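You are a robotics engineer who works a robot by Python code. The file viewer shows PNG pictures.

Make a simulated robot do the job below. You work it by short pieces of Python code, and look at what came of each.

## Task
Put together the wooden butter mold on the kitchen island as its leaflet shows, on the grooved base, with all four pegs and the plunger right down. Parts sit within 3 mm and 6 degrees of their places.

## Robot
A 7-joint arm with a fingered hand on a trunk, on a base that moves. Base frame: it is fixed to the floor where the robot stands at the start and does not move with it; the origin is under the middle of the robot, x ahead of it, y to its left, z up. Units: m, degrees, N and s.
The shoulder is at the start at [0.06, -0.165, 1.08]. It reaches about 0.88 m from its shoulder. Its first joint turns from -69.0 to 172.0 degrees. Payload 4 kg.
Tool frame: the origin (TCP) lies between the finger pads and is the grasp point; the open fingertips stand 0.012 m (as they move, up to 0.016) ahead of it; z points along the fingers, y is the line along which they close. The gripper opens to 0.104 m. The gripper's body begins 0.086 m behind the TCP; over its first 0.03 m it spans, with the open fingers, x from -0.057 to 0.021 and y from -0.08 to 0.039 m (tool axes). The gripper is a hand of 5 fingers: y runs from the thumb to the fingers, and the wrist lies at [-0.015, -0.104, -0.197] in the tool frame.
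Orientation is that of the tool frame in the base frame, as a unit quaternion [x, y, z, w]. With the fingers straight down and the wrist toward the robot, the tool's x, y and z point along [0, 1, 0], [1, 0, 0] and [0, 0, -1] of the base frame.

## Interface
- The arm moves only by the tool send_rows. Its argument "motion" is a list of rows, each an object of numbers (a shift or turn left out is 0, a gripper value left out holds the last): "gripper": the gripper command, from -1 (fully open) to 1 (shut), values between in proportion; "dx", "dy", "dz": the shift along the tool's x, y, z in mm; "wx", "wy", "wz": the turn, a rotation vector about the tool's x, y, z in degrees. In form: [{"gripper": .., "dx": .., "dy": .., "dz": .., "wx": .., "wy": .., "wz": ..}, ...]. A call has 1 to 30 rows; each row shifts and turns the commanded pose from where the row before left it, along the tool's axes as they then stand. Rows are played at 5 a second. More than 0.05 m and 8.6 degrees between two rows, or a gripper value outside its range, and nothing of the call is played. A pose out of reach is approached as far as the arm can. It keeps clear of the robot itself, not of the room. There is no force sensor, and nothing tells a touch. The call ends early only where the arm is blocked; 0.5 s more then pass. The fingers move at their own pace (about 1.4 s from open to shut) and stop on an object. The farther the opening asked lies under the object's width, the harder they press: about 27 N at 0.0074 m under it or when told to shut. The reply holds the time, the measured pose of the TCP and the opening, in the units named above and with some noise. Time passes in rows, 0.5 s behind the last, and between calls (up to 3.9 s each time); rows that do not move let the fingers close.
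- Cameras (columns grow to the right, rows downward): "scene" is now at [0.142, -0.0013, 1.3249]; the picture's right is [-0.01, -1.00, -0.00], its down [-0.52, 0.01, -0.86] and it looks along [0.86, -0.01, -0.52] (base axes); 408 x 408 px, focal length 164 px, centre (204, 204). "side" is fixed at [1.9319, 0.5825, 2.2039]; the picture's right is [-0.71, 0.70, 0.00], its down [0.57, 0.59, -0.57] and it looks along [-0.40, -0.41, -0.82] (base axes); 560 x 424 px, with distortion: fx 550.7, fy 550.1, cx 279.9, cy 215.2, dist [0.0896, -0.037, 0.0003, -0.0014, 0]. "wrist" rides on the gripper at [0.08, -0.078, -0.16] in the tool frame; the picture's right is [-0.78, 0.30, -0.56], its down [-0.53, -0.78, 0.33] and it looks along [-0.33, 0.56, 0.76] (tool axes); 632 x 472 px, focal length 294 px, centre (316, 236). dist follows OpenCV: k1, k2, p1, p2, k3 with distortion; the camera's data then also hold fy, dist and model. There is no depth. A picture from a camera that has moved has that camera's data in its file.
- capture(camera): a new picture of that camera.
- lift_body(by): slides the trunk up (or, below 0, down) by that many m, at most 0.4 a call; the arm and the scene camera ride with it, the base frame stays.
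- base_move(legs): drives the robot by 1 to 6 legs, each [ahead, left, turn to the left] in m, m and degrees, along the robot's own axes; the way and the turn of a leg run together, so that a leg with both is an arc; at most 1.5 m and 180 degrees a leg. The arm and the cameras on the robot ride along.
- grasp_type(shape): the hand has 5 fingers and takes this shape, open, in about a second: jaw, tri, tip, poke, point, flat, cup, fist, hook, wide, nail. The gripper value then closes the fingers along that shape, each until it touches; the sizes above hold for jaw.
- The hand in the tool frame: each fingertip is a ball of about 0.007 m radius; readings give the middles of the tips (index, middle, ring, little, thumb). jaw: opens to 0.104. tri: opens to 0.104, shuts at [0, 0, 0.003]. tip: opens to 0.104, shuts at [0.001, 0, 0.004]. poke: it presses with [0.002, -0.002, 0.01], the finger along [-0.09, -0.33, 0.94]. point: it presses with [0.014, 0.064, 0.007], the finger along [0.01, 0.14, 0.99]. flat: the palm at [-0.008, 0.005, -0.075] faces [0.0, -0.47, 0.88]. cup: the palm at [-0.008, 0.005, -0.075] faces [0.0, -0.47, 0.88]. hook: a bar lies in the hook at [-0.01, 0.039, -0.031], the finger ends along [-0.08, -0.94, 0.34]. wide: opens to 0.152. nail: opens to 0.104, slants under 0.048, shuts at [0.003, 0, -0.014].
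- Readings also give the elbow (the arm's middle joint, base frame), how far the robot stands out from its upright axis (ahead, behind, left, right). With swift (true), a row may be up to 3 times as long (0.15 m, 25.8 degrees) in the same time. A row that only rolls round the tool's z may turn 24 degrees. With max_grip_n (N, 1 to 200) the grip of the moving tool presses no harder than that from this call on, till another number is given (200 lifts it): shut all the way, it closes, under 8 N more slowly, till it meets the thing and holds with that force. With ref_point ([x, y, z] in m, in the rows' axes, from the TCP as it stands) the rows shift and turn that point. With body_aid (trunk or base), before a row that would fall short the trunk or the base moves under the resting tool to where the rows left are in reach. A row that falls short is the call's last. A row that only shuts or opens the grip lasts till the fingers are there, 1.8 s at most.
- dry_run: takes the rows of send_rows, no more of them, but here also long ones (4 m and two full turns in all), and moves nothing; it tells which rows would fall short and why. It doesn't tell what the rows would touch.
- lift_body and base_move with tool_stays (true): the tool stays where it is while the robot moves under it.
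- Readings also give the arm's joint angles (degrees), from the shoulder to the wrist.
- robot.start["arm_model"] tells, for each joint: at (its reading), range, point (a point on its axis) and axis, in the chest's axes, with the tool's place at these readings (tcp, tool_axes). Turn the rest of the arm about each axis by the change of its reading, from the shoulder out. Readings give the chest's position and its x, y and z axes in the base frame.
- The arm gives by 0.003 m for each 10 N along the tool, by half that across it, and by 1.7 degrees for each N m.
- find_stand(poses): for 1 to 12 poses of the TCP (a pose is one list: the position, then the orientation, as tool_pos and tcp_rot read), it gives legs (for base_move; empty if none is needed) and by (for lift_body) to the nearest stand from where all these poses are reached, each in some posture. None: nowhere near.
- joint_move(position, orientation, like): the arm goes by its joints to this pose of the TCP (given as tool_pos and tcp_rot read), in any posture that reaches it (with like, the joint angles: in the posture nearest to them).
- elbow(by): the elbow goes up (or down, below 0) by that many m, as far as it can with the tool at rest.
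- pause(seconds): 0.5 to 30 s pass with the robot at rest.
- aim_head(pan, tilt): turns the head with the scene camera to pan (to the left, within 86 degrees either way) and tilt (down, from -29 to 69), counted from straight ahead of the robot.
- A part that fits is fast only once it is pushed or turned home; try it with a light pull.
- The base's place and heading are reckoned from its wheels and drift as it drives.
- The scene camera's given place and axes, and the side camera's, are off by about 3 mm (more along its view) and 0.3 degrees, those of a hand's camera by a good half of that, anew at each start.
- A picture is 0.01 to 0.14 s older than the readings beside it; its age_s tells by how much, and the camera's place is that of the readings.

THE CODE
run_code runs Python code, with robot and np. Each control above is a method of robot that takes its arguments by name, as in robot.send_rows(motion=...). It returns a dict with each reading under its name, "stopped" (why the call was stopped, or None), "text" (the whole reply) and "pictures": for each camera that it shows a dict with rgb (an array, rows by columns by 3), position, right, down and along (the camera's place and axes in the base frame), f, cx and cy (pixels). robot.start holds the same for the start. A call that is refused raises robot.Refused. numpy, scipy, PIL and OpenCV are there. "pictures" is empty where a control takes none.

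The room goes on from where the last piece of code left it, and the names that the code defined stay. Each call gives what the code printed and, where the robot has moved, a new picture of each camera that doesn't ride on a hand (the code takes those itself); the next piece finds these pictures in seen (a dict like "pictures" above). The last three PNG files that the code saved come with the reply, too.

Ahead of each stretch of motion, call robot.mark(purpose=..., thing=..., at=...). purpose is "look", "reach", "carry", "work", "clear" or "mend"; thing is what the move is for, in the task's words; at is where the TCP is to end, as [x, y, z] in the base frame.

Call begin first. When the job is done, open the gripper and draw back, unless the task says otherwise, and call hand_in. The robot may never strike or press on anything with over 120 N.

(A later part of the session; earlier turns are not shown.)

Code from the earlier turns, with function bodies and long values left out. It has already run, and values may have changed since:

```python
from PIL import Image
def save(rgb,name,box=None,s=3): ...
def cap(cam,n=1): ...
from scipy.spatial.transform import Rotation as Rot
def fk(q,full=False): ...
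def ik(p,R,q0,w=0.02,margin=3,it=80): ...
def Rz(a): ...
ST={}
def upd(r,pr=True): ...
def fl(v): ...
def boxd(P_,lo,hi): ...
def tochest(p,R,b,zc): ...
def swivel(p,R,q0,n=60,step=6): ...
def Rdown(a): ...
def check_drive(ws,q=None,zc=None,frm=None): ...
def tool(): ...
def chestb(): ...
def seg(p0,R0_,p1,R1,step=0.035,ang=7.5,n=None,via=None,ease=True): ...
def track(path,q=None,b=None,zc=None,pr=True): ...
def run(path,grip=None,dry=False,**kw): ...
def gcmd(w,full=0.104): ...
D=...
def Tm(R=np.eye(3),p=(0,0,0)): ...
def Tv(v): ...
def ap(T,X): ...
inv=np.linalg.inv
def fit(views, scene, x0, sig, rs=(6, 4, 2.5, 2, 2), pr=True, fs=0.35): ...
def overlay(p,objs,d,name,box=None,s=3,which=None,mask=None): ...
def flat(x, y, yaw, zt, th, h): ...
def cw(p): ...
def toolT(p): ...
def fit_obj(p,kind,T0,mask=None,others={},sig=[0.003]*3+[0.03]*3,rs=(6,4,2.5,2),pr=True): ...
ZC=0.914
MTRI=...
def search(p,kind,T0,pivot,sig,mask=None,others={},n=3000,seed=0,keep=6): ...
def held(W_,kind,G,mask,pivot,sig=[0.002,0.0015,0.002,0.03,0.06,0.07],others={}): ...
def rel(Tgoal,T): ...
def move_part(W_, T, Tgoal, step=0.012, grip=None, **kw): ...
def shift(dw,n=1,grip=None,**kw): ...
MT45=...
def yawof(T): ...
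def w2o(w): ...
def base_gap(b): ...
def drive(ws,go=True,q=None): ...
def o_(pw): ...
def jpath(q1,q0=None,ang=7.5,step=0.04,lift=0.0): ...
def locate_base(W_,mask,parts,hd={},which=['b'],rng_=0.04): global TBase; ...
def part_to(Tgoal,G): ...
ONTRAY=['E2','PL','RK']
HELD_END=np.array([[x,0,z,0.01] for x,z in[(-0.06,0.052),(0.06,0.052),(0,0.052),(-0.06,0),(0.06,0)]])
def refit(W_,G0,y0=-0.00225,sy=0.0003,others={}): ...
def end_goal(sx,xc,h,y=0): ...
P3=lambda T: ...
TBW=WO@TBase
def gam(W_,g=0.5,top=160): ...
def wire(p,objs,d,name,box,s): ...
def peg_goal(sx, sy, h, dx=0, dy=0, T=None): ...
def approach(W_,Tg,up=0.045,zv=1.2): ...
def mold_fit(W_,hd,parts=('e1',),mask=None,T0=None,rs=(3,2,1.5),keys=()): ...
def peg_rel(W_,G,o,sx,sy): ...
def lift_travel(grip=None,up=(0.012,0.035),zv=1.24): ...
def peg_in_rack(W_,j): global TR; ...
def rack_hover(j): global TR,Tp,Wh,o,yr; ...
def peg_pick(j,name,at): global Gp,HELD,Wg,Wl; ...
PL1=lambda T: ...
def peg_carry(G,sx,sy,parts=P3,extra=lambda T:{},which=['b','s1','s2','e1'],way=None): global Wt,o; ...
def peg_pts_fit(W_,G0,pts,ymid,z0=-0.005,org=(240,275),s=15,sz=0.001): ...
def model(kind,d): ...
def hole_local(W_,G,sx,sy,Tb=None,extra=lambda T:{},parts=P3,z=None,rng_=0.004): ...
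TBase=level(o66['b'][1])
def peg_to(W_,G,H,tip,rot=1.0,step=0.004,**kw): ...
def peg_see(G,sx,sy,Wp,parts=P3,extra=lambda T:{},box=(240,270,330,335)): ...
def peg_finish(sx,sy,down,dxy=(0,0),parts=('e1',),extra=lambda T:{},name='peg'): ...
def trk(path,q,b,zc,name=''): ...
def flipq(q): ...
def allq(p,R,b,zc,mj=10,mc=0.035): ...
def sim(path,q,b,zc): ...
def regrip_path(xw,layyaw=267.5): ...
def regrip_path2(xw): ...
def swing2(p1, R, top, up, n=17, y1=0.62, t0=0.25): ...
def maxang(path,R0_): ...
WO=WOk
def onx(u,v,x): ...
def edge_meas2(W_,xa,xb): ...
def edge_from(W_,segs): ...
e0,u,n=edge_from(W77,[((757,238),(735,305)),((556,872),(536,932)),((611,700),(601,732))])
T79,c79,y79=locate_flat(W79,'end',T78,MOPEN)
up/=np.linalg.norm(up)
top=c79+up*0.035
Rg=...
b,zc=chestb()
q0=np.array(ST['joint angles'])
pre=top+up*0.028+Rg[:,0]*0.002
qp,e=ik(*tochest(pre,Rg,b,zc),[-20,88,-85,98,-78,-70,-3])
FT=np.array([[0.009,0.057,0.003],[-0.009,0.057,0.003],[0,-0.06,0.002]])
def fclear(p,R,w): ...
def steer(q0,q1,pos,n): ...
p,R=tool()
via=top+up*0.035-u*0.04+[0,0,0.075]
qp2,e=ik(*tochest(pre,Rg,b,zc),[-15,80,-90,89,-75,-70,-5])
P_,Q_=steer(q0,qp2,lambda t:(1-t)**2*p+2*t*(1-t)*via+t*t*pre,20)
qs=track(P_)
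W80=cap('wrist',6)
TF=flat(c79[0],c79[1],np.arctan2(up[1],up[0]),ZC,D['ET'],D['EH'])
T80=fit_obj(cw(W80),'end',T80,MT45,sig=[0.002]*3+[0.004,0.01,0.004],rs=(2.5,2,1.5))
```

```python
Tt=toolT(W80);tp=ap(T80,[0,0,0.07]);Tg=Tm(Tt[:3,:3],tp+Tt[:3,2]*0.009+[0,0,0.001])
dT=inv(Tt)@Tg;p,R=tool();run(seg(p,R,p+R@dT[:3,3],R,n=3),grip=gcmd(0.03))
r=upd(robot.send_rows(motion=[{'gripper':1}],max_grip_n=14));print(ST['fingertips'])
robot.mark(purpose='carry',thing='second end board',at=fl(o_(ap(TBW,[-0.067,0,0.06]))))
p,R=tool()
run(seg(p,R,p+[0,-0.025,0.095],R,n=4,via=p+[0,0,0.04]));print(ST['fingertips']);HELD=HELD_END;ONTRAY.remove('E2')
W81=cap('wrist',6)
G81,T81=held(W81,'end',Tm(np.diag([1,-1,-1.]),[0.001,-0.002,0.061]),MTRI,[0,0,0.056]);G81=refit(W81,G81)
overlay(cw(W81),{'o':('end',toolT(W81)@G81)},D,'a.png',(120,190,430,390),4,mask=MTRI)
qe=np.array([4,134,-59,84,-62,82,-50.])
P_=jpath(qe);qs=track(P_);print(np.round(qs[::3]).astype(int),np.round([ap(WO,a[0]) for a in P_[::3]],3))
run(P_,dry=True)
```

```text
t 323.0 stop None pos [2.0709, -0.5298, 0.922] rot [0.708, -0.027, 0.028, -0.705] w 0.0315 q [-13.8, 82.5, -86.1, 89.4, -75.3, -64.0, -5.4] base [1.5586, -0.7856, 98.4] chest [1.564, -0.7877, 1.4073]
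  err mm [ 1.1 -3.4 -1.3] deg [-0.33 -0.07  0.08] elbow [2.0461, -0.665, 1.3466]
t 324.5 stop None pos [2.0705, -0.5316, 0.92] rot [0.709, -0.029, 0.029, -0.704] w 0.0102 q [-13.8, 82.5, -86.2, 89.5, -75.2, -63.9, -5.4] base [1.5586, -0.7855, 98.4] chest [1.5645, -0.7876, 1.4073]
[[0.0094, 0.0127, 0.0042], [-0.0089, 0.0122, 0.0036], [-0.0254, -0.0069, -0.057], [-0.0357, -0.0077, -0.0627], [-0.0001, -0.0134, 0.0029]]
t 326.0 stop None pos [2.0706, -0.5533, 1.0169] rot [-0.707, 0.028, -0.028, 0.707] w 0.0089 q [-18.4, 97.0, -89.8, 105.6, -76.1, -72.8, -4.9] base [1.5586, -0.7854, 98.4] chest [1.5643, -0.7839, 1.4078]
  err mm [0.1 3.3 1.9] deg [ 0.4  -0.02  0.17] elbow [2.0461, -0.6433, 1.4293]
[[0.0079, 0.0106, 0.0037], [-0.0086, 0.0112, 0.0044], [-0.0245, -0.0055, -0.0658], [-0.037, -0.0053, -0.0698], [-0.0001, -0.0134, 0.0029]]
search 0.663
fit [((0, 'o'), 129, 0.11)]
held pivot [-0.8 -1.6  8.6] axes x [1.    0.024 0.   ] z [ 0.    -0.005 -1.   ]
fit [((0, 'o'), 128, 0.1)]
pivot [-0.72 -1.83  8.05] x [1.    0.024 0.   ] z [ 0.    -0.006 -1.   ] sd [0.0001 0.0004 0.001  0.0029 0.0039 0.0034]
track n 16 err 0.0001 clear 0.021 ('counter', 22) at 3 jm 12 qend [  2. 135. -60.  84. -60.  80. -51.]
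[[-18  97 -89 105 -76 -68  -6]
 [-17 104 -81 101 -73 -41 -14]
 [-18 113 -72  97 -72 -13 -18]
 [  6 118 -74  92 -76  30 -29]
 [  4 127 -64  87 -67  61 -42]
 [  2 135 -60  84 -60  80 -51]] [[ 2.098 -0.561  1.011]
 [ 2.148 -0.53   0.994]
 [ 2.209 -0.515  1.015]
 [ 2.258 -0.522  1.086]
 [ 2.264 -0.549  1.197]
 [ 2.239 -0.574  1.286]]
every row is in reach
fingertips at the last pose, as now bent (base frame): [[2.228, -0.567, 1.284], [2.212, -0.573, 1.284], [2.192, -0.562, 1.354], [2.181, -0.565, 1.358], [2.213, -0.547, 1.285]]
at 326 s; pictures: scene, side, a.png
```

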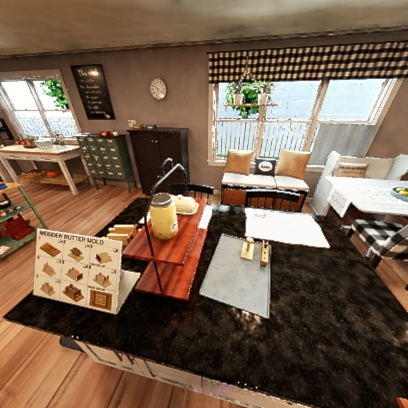

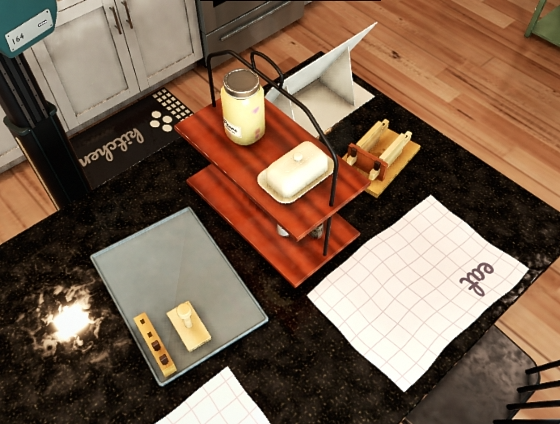

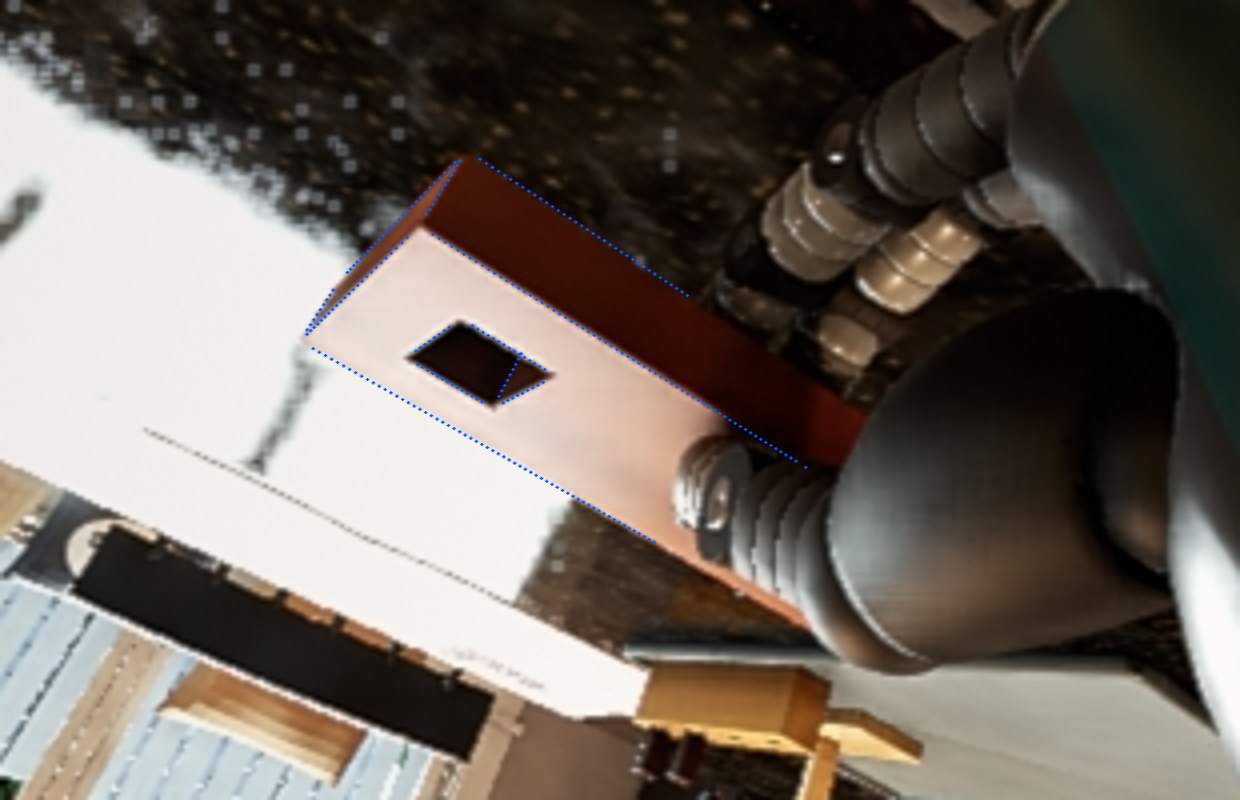

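```python
run(P_);print(ST['fingertips'])
W82=cap('wrist',6);G82=refit(W82,G81)
overlay(cw(W82),{'o':('end',toolT(W82)@G82)},D,'a.png',(120,190,430,390),4,mask=MTRI)
MS2=(0.97,-0.725,177)
way=[(1.38,-1.18,133),(1.06,-1.17,168),MS2]
legs=check_drive([w2o(w) for w in way],frm=chestb()[0])
WOk=WO.copy();WO=np.eye(4)
for xs in (0.92,0.97,1.02):
    bb=[xs,-0.725,177];pq,Rq=fk(np.array(ST['joint angles']));pq=Rz(177)@pq+[xs,-0.725,1.405];Rq=Rz(177)@Rq;print(xs,round(base_gap(bb),3))
    t1=ap(TBW,[-0.115,0,0.064]);q=trk(seg(pq,Rq,t1,Rdown(7),step=0.04,via=t1+[0,0,0.17]),np.array(ST['joint angles']),bb,1.405)
    q=trk(seg(t1,Rdown(7),ap(TBW,[-0.067,0,0.064]),Rdown(7),n=3),q,bb,1.405)
WO=WOk
```

```text
t 330.8 stop None pos [2.2171, -0.5584, 1.287] rot [0.987, 0.161, -0.004, 0.002] w 0.0089 q [2.1, 135.2, -59.6, 84.5, -59.7, 80.1, -50.5] base [1.5586, -0.7855, 98.4] chest [1.5652, -0.7839, 1.4085]
  err mm [-1.1  2.1  0.7] deg [ 0.2  -0.13 -0.2 ] elbow [1.962, -0.6595, 1.6361]
[[0.0088, 0.0111, 0.0037], [-0.0086, 0.0112, 0.0044], [-0.0247, -0.0039, -0.0659], [-0.037, -0.0053, -0.0698], [-0.0001, -0.0134, 0.0029]]
fit [((0, 'o'), 135, 0.29)]
pivot [-1.2   0.16 12.51] x [ 1.    -0.018 -0.023] z [-0.023  0.008 -1.   ] sd [0.0002 0.0007 0.0015 0.0044 0.0058 0.0046]
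leg [-0.253  0.357 34.148] min clear 0.308 ('counter', 25) at 7 base gap 0.064 ymin -1.16
leg [ 0.288  0.151 35.   ] min clear 0.071 ('arch', 16) at 13 base gap 0.392 ymin -1.16
leg [ 0.147 -0.43   9.   ] min clear 0.043 ('leaf', 24) at 14 base gap 0.046 ymin -1.148
0.92 0.049
         n  9 err 0.0001 clear 0.015 ('counter', 24) self 0.220 jm 13 maxstep 6 [-13  96 -47  66 -80  68 -36]
         n  4 err 0.0000 clear 0.015 ('counter', 24) self 0.276 jm 47 maxstep 3 [-15 100 -57  68 -71  59 -40]
0.97 0.046
         n  9 err 0.0001 clear 0.015 ('counter', 24) self 0.221 jm 13 maxstep 13 [-25  86 -14  61 -97  84 -36]
         n  4 err 0.0001 clear 0.015 ('counter', 25) self 0.276 jm 30 maxstep 10 [-35  99 -31  64 -74  65 -38]
1.02 0.044
         n 10 err 0.0338 clear 0.033 ('counter', 24) self 0.221 jm 3 maxstep 15 [-63 108  -6  59 -64  66 -35]
         n  4 err 0.0290 clear 0.016 ('counter', 24) self 0.267 jm 3 maxstep 8 [-63 101   0  59 -73  70 -38]
at 331 s; pictures: scene, side, a.png
```

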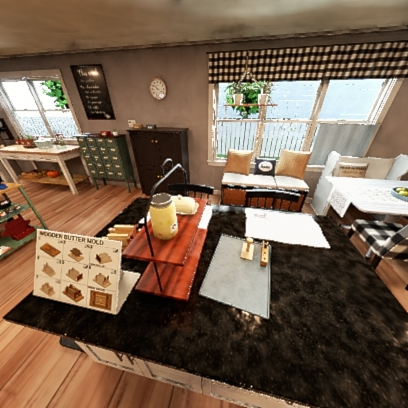

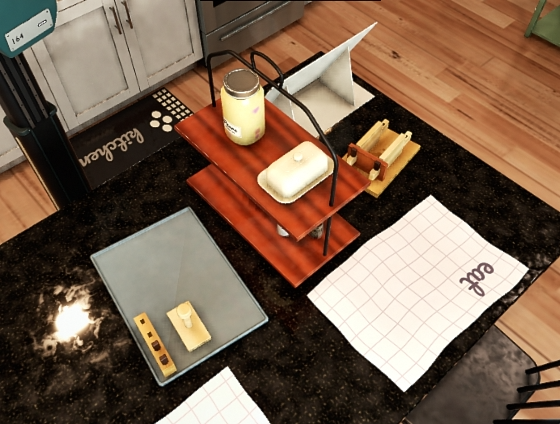

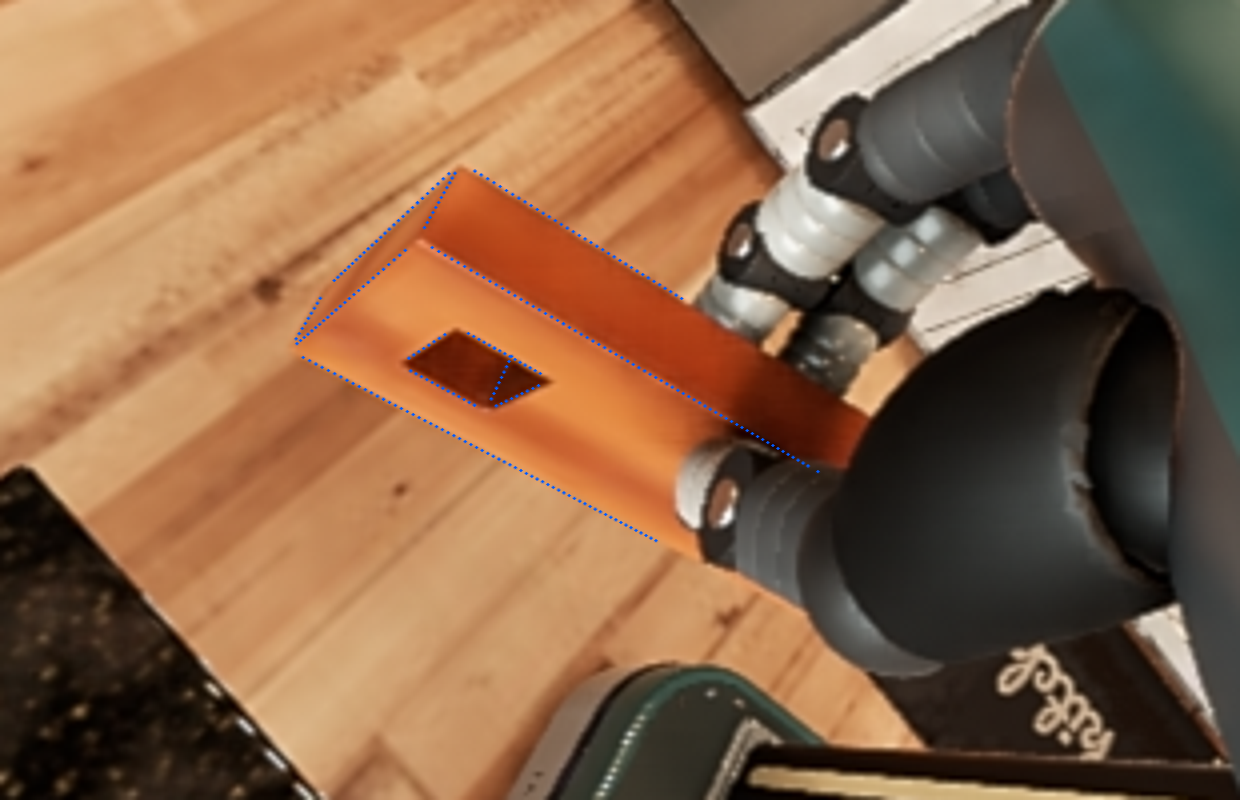

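```python
MS2=(0.90,-0.728,177)
way=[(1.38,-1.18,133),(1.03,-1.15,168),MS2]
r=drive(way);print(ST['fingertips'])
W83=cap('wrist',8);G83=refit(W83,G82,y0=-0.0012,sy=0.0001)
PL2=lambda T:{'g1':('peg',peg_goal(1,1,-0.040,T=T)),'g2':('peg',peg_goal(1,-1,-0.040,T=T))}
o=locate_base(W83,MTRI,lambda T:dict(P3(T),**PL2(T)),hd={'o':('end',toolT(W83)@G83)},which=['b','s1','s2','e1'],rng_=0.05)
overlay(cw(W83),o,D,'a.png',None,2,mask=MTRI)
```

```text
leg [-0.253  0.357 34.148] min clear 0.308 ('counter', 25) at 7 base gap 0.064 ymin -1.16
leg [ 0.324  0.149 35.   ] min clear 0.059 ('arch', 16) at 12 base gap 0.383 ymin -1.16
leg [ 0.184 -0.402  9.   ] min clear 0.043 ('leaf', 25) at 8 base gap 0.052 ymin -1.128
t 339.6 stop None pos [0.7657, -0.0146, 1.2876] rot [0.66, 0.751, -0.001, 0.007] w 0.0098 q [1.9, 135.0, -59.3, 84.2, -59.8, 80.6, -50.6] base [0.8623, -0.7068, 177.3] chest [0.8613, -0.6969, 1.4081]
[[0.0088, 0.0111, 0.0037], [-0.0089, 0.0104, 0.0037], [-0.0247, -0.0039, -0.0659], [-0.037, -0.0053, -0.0698], [0.001, -0.0132, 0.0032]]
fit [((0, 'o'), 127, 0.25)]
pivot [-0.3  -1.13  9.99] x [ 0.999  0.038 -0.004] z [-0.005  0.008 -1.   ] sd [0.0002 0.0002 0.0005 0.0023 0.0074 0.0041]
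  coarse 0.79 0 -0.01 0.012
fit [((0, 'b'), 123, 0.16), ((0, 's1'), 56, 0.27), ((0, 's2'), 24, 0.13), ((0, 'e1'), 63, 0.22)]
  base p [922.7  34.8 932.4] axes x [0.993 0.118 0.   ] y [-0.118  0.993  0.   ] z [-0. -0.  1.]
  robot in world [ 0.892 -0.73 ] 177.6
at 340 s; pictures: scene, side, a.png
```

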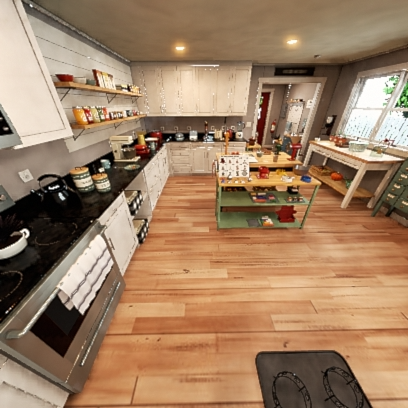

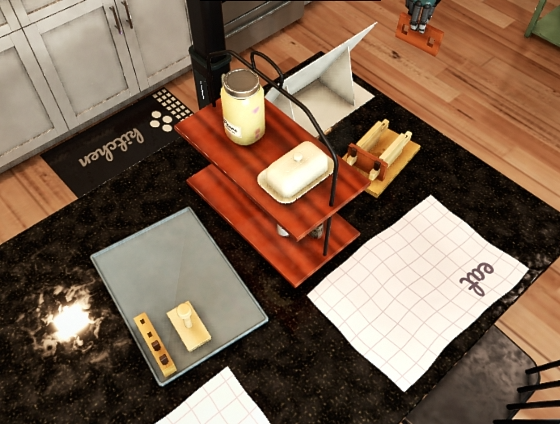

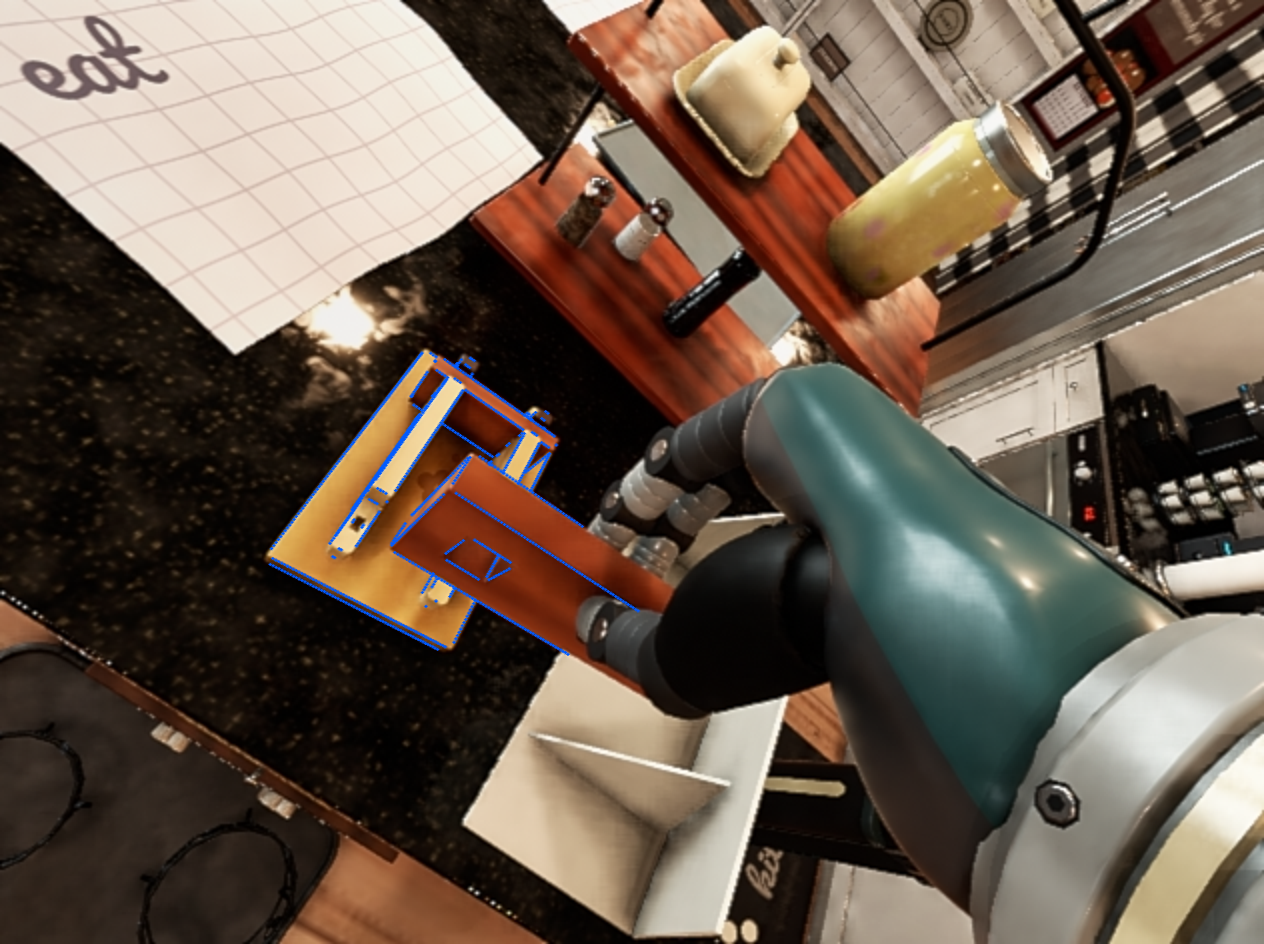

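```python
def along_ray(G,zp,pivot=(0,0,0.056),ref=(0.035,0,0.04)):
    c=np.array([0.08,-0.078,-0.16]);d_=ap(G,ref)-c;G=G.copy();G[:3,3]+=d_/d_[2]*(zp-ap(G,pivot)[2]);return G
GE=along_ray(G83,0.0084);print(np.round(ap(GE,[0,0,0.056])*1000,1))
Tg=part_to(end_goal(-1,0.120,0.006),GE)
path=approach(W83,Tg,up=0.03,zv=1.17);qs=track(path);print(np.round([a[0] for a in path],3))
run(path)
W84=cap('wrist',8)
oc=dict(P3(TBase),b=('base',TBase),**PL2(TBase))
G84=along_ray(refit(W84,G83,y0=-0.0012,sy=0.0001,others=oc),0.0084)
o=mold_fit(W84,dict(o=('end',toolT(W84)@G84),**PL2(TBase)),mask=MTRI)
wire(cw(gam(W84,0.7)),o,D,'a.png',(150,60,450,380),3.6)
save(gam(W84,0.7)['rgb'].clip(0,255),'b.png',(150,60,450,380),3.6)
TBase=o['b'][1];rel(end_goal(-1,0.114,0),o['o'][1]);print('tool in base',np.round((inv(TBase)@toolT(W84))[:3,3]*1000,2),np.round(toolT(W84)[:3,3]*1000,1))
```

```text
[ 0.1 -1.8  8.4]
track n 11 err 0.0 clear 0.021 ('counter', 25) at 10 jm 14 qend [ -8.  99. -59.  68. -77.  63. -39.]
[[ 0.771 -0.01   1.271]
 [ 0.78  -0.001  1.236]
 [ 0.788  0.007  1.201]
 [ 0.794  0.013  1.165]
 [ 0.798  0.017  1.129]
 [ 0.801  0.02   1.091]
 [ 0.803  0.022  1.053]
 [ 0.803  0.022  1.034]
 [ 0.803  0.022  1.019]
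 [ 0.803  0.022  1.008]
 [ 0.803  0.022  1.004]]
t 342.3 stop None pos [0.8037, 0.0225, 1.0035] rot [0.651, 0.759, 0.004, 0.004] w 0.0098 q [-7.4, 98.6, -58.8, 67.1, -77.2, 63.3, -39.3] base [0.8622, -0.7067, 177.3] chest [0.8615, -0.6965, 1.4081]
  err mm [ 0.8  0.7 -0.1] deg [ 0.08 -0.15 -0.27] elbow [0.8113, -0.1978, 1.4425]
fit [((0, 'o'), 131, 0.22)]
pivot [-0.42 -1.14 10.73] x [0.999 0.034 0.002] z [ 0.     0.032 -0.999] sd [0.0001 0.0002 0.0005 0.0019 0.0052 0.0032]
fit [((0, 'b'), 201, 0.08), ((0, 's1'), 148, 0.21), ((0, 's2'), 26, 0.19), ((0, 'e1'), 93, 0.09)]
base [921.7  34.3 932.3] [-0.   -0.04  6.78]
{}
parts dx,dy,yaw [[-0.82, -0.24, -0.03], [-1.55, 0.06, -0.06], [-0.65, 0.47, -0.22], [0.0, -0.0, 0.0]]
cams [[0.0, -0.04, 0.01, -0.2, -0.18, -0.03]]
  part vs goal mm [1.07 7.77 6.35] deg [ 1.39  0.16 -0.04]
tool in base [-118.37    1.15   70.75] [ 804.7   21.4 1003.4]
at 342 s; pictures: scene, side, a.png, b.png
```

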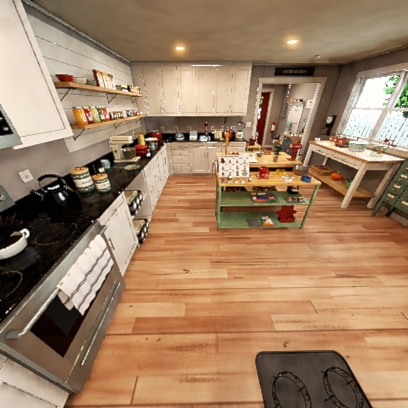

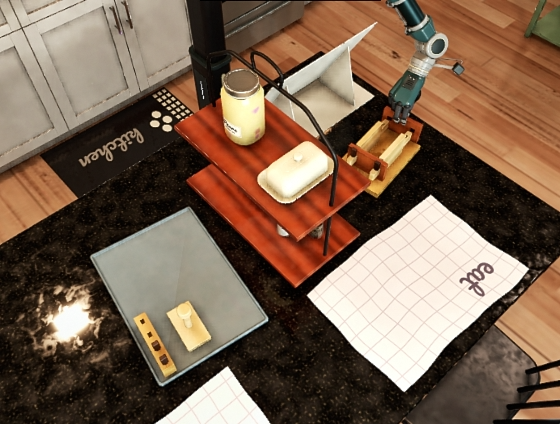

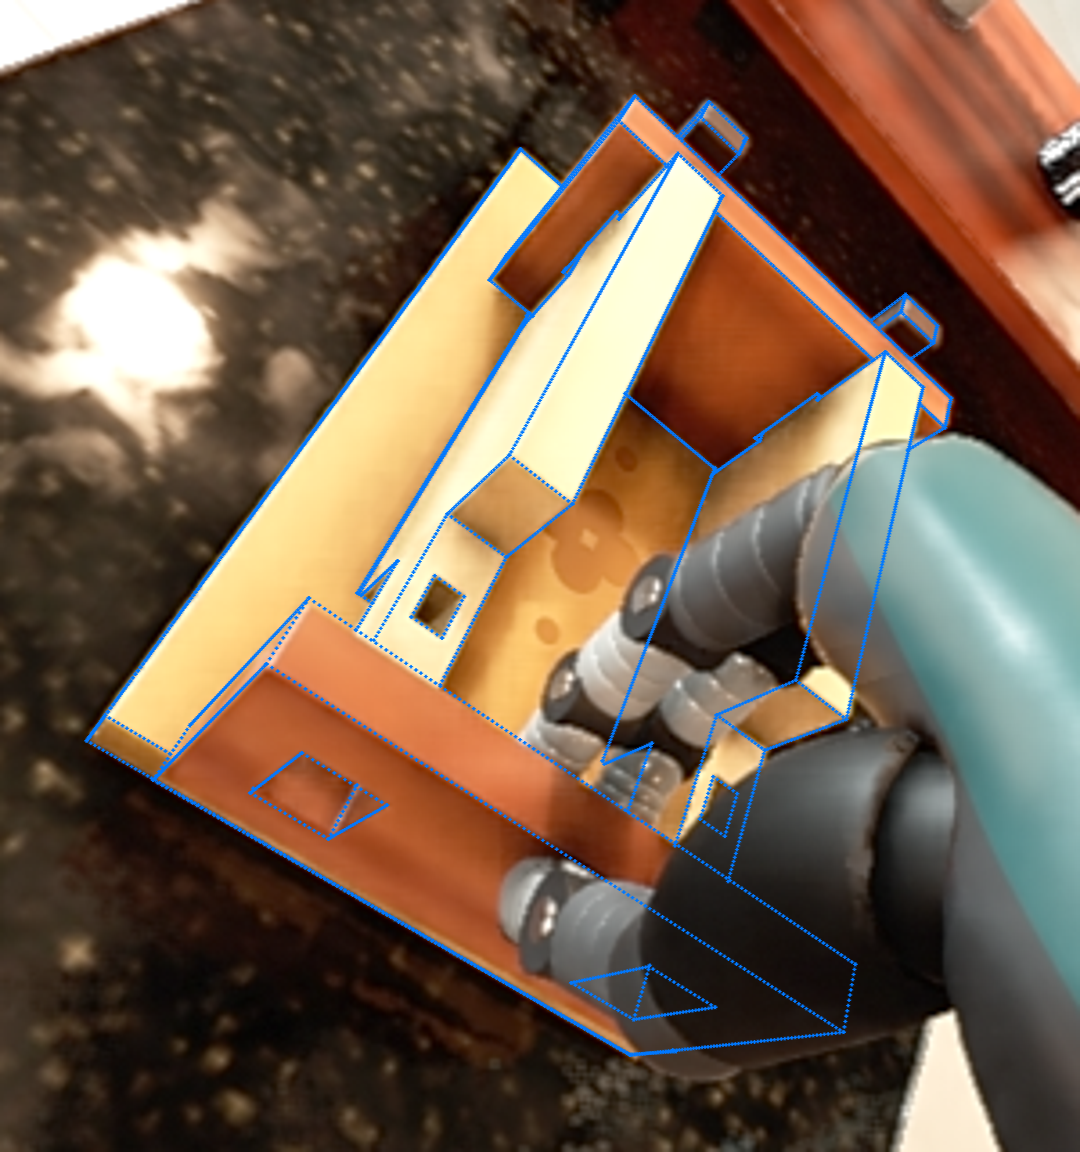

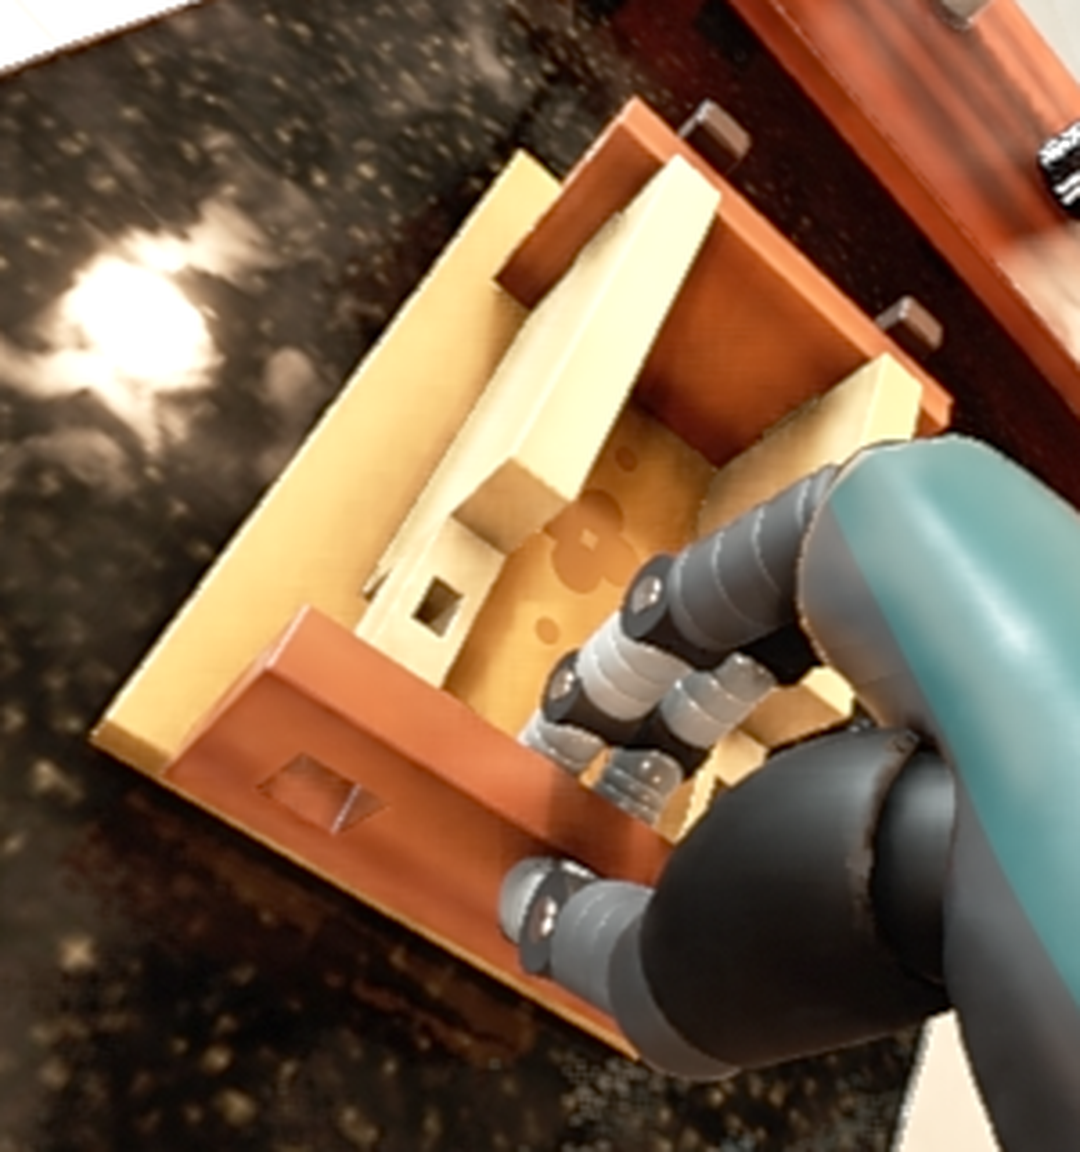

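```python
def refit2(W_,G0,y0=-0.0012,rs=(1.5,1.2),zp=0.0084,others={}):
    Pv=Tm(p=[0,0,0.056]);Tt=toolT(W_);p=cw(W_)
    def scene(x,i):
        o=dict(others);o['o']=('end',Tt@G0@Pv@Tv(x)@inv(Pv));return p,o,D,['o'],MTRI
    x=fit([p],scene,np.zeros(6),[0.001,0.0002,0.001,0.006,0.02,0.02],rs=rs);G=G0@Pv@Tv(x)@inv(Pv)
    print('pivot',np.round(ap(G,[0,0,0.056])*1000,2),'x',np.round(G[:3,0],3),'z',np.round(G[:3,2],3));return G
G84r=refit2(W84,G83)
box=(185,215,345,335)
ims=[wire(cw(gam(W_,0.7)),{'o':('end',toolT(W_)@G)},D,None,box,4.5) for W_,G in((W83,G83),(W84,G84r),(W81,G81))]+[np.array(Image.fromarray(np.clip(128+2*(W84['rgb']-W83['rgb']),0,255).astype(np.uint8)).crop(box).resize((720,540),Image.BICUBIC))]
Image.fromarray(np.vstack([np.hstack(ims[:2]),np.hstack(ims[2:])])).save('a.png')
o84=o
for G in (G84r,along_ray(G84r,0.0084)):
    T=toolT(W84)@G;rel(end_goal(-1,0.1145,0),T)
    for k in('s1','s2'): print(k,np.round(ap(inv(T)@o[k][1],[[0.104,0,0.053],[0.06,0,0.053]])*1000,2).tolist())
```

```text
fit [((0, 'o'), 130, 0.2)]
pivot [-0.62  0.11 12.28] x [1.    0.027 0.002] z [ 0.002  0.015 -1.   ]
  part vs goal mm [0.31 4.05 2.48] deg [0.42 0.21 0.37]
s1 [[39.26, -13.65, 45.76], [38.95, -57.65, 46.08]]
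s2 [[-40.38, -12.42, 45.47], [-40.72, -56.42, 45.79]]
  part vs goal mm [1.2  5.74 6.34] deg [0.42 0.21 0.37]
s1 [[38.37, -15.36, 41.91], [38.06, -59.36, 42.23]]
s2 [[-41.27, -14.12, 41.61], [-41.6, -58.12, 41.93]]
at 342 s; pictures: a.png
```

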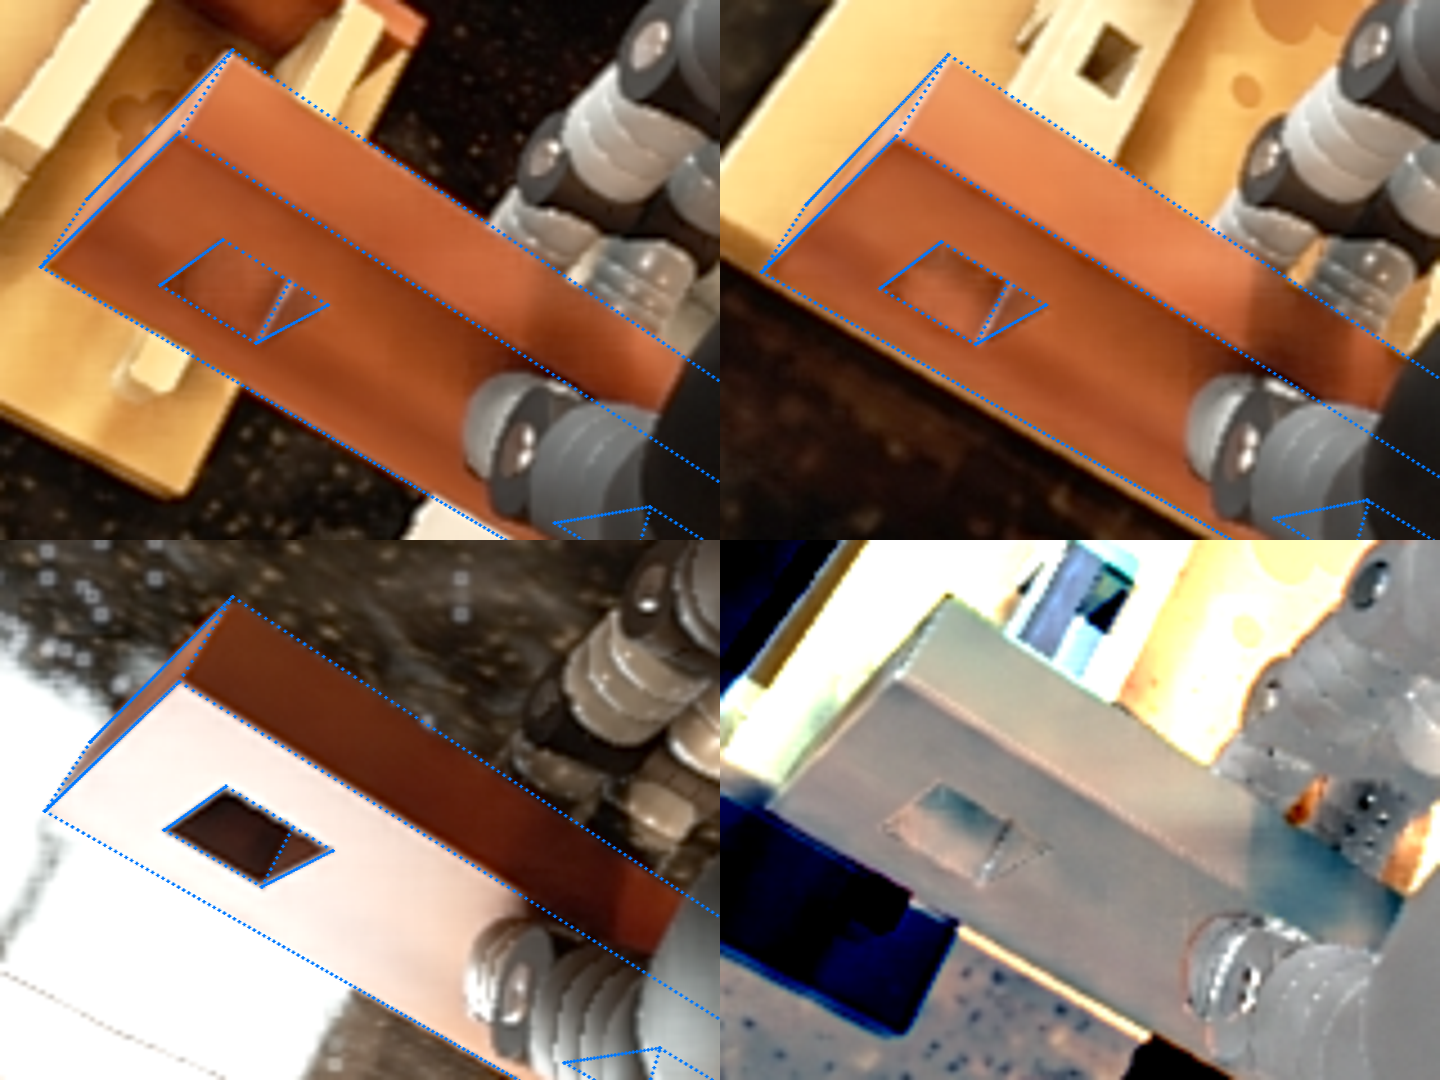

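```python
GE=along_ray(G84r,0.0084);T=toolT(W84)@GE
move_part(W84,T,end_goal(-1,0.1148,0.0002,-0.0002),step=0.004)
def end_see(G,Wp,n=8):
    global TBase
    W_=cap('wrist',n);Gr=refit2(W_,G);G2=along_ray(Gr,0.0084);T=toolT(W_)@G2
    o=mold_fit(W_,dict(o=('end',T),**PL2(TBase)),mask=MTRI);TBase=o['b'][1];rel(end_goal(-1,0.067,0),T)
    for k in('s1','s2'): print(k,np.round(ap(inv(T)@o[k][1],[[0.104,0,0.053],[0.06,0,0.053]])*1000,2).tolist())
    print('tool in base',np.round((inv(TBase)@toolT(W_))[:3,3]*1000,2),np.round(toolT(W_)[:3,3]*1000,1),ST['fingertips'])
    wire(cw(gam(W_,0.7)),o,D,'a.png',(170,160,400,340),5.5)
    save(np.clip(128+3*(W_['rgb']-Wp['rgb']),0,255),'b.png',(170,160,400,340),4);return W_,Gr,T,o
W85,Gr,T85,o=end_see(G84r,W84)
```

```text
t 343.5 stop None pos [0.8093, 0.0193, 0.9959] rot [0.651, 0.759, 0.004, 0.004] w 0.0098 q [-7.8, 98.3, -59.6, 67.4, -77.0, 62.1, -39.0] base [0.8622, -0.7067, 177.3] chest [0.8615, -0.6965, 1.4081]
  err mm [ 0.5 -2.2 -1.5] deg [-0.26  0.39  0.37] elbow [0.8107, -0.1981, 1.4373]
fit [((0, 'o'), 131, 0.15)]
pivot [-0.7   0.24 12.4 ] x [1.    0.024 0.002] z [ 0.001  0.017 -1.   ]
fit [((0, 'b'), 161, 0.12), ((0, 's1'), 131, 0.19), ((0, 's2'), 26, 0.23), ((0, 'e1'), 95, 0.11)]
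base [921.   32.8 933.6] [ 0.01 -0.03  6.74]
{}
parts dx,dy,yaw [[-0.6, -0.13, 0.04], [-1.15, -0.04, -0.12], [-0.39, 0.41, -0.03], [0.0, -0.0, -0.0]]
cams [[-0.02, -0.06, 0.03, -0.28, -0.03, -0.07]]
  part vs goal mm [-1.72 48.65  0.99] deg [0.64 0.36 0.5 ]
s1 [[41.12, -10.89, 47.39], [40.76, -54.88, 47.88]]
s2 [[-38.48, -9.64, 46.88], [-38.96, -53.63, 47.37]]
tool in base [-113.64   -1.55   65.4 ] [809.   18.4 999.2] [[0.0088, 0.0111, 0.0037], [-0.0089, 0.0104, 0.0037], [-0.0247, -0.0039, -0.0659], [-0.037, -0.0053, -0.0698], [-0.0001, -0.0134, 0.0033]]
at 343 s; pictures: scene, side, a.png, b.png
```

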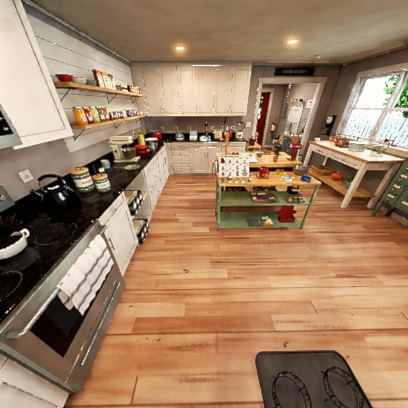

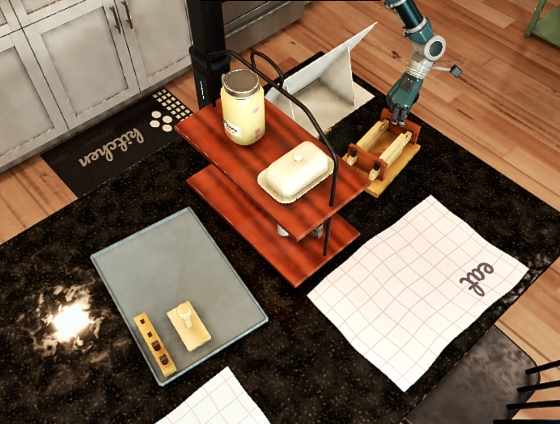

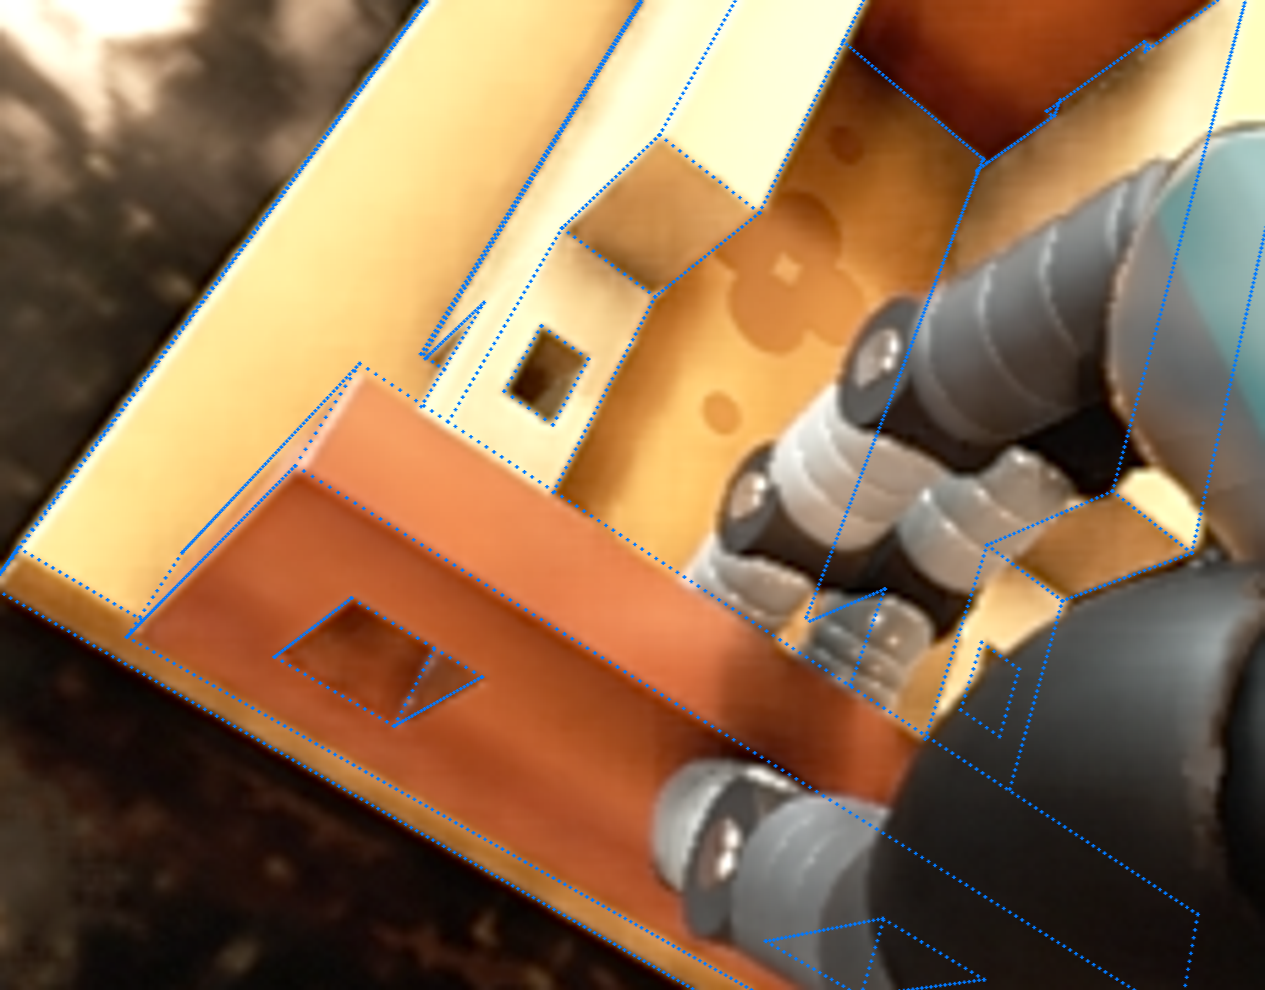

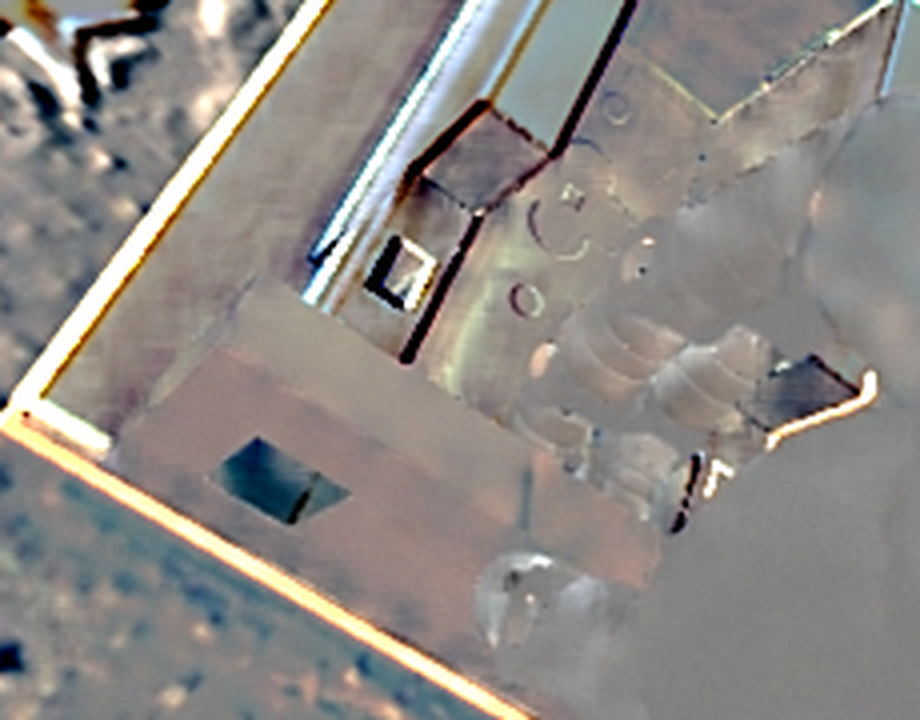

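```python
Lb=Rz(yawof(TBase))
shift(Lb@[0.0008,0.0014,-0.0011],n=1)
W86,Gr,T86,o=end_see(Gr,W85)
```

```text
t 344.0 stop None pos [0.8088, 0.0226, 0.995] rot [0.651, 0.759, 0.004, 0.004] w 0.0098 q [-7.7, 97.8, -59.3, 66.5, -77.2, 62.4, -39.4] base [0.8622, -0.7067, 177.3] chest [0.8615, -0.6966, 1.4081]
  err mm [-1.1  1.8  0.2] deg [0. 0. 0.] elbow [0.812, -0.1968, 1.4371]
fit [((0, 'o'), 131, 0.14)]
pivot [-0.49  0.43 12.65] x [ 1.     0.025 -0.002] z [-0.002  0.02  -1.   ]
fit [((0, 'b'), 198, 0.07), ((0, 's1'), 144, 0.19), ((0, 's2'), 25, 0.22), ((0, 'e1'), 96, 0.1)]
base [921.7  34.  932.1] [ 0.   -0.03  6.64]
{}
parts dx,dy,yaw [[-0.61, -0.16, -0.01], [-1.12, -0.04, -0.1], [-0.34, 0.45, -0.11], [-0.0, 0.0, -0.0]]
cams [[0.05, -0.02, -0.03, -0.22, -0.08, -0.04]]
  part vs goal mm [ 0.92 48.36 -0.41] deg [0.77 0.11 0.47]
s1 [[38.75, -10.41, 48.63], [38.38, -54.41, 49.22]]
s2 [[-40.95, -9.25, 48.47], [-41.39, -53.24, 49.06]]
tool in base [-113.3     0.57   63.99] [809.7  21.7 996.2] [[0.0088, 0.0111, 0.0037], [-0.0089, 0.0104, 0.0037], [-0.0247, -0.0039, -0.0659], [-0.037, -0.0053, -0.0698], [-0.0001, -0.0134, 0.0033]]
at 344 s; pictures: scene, side, a.png, b.png
```

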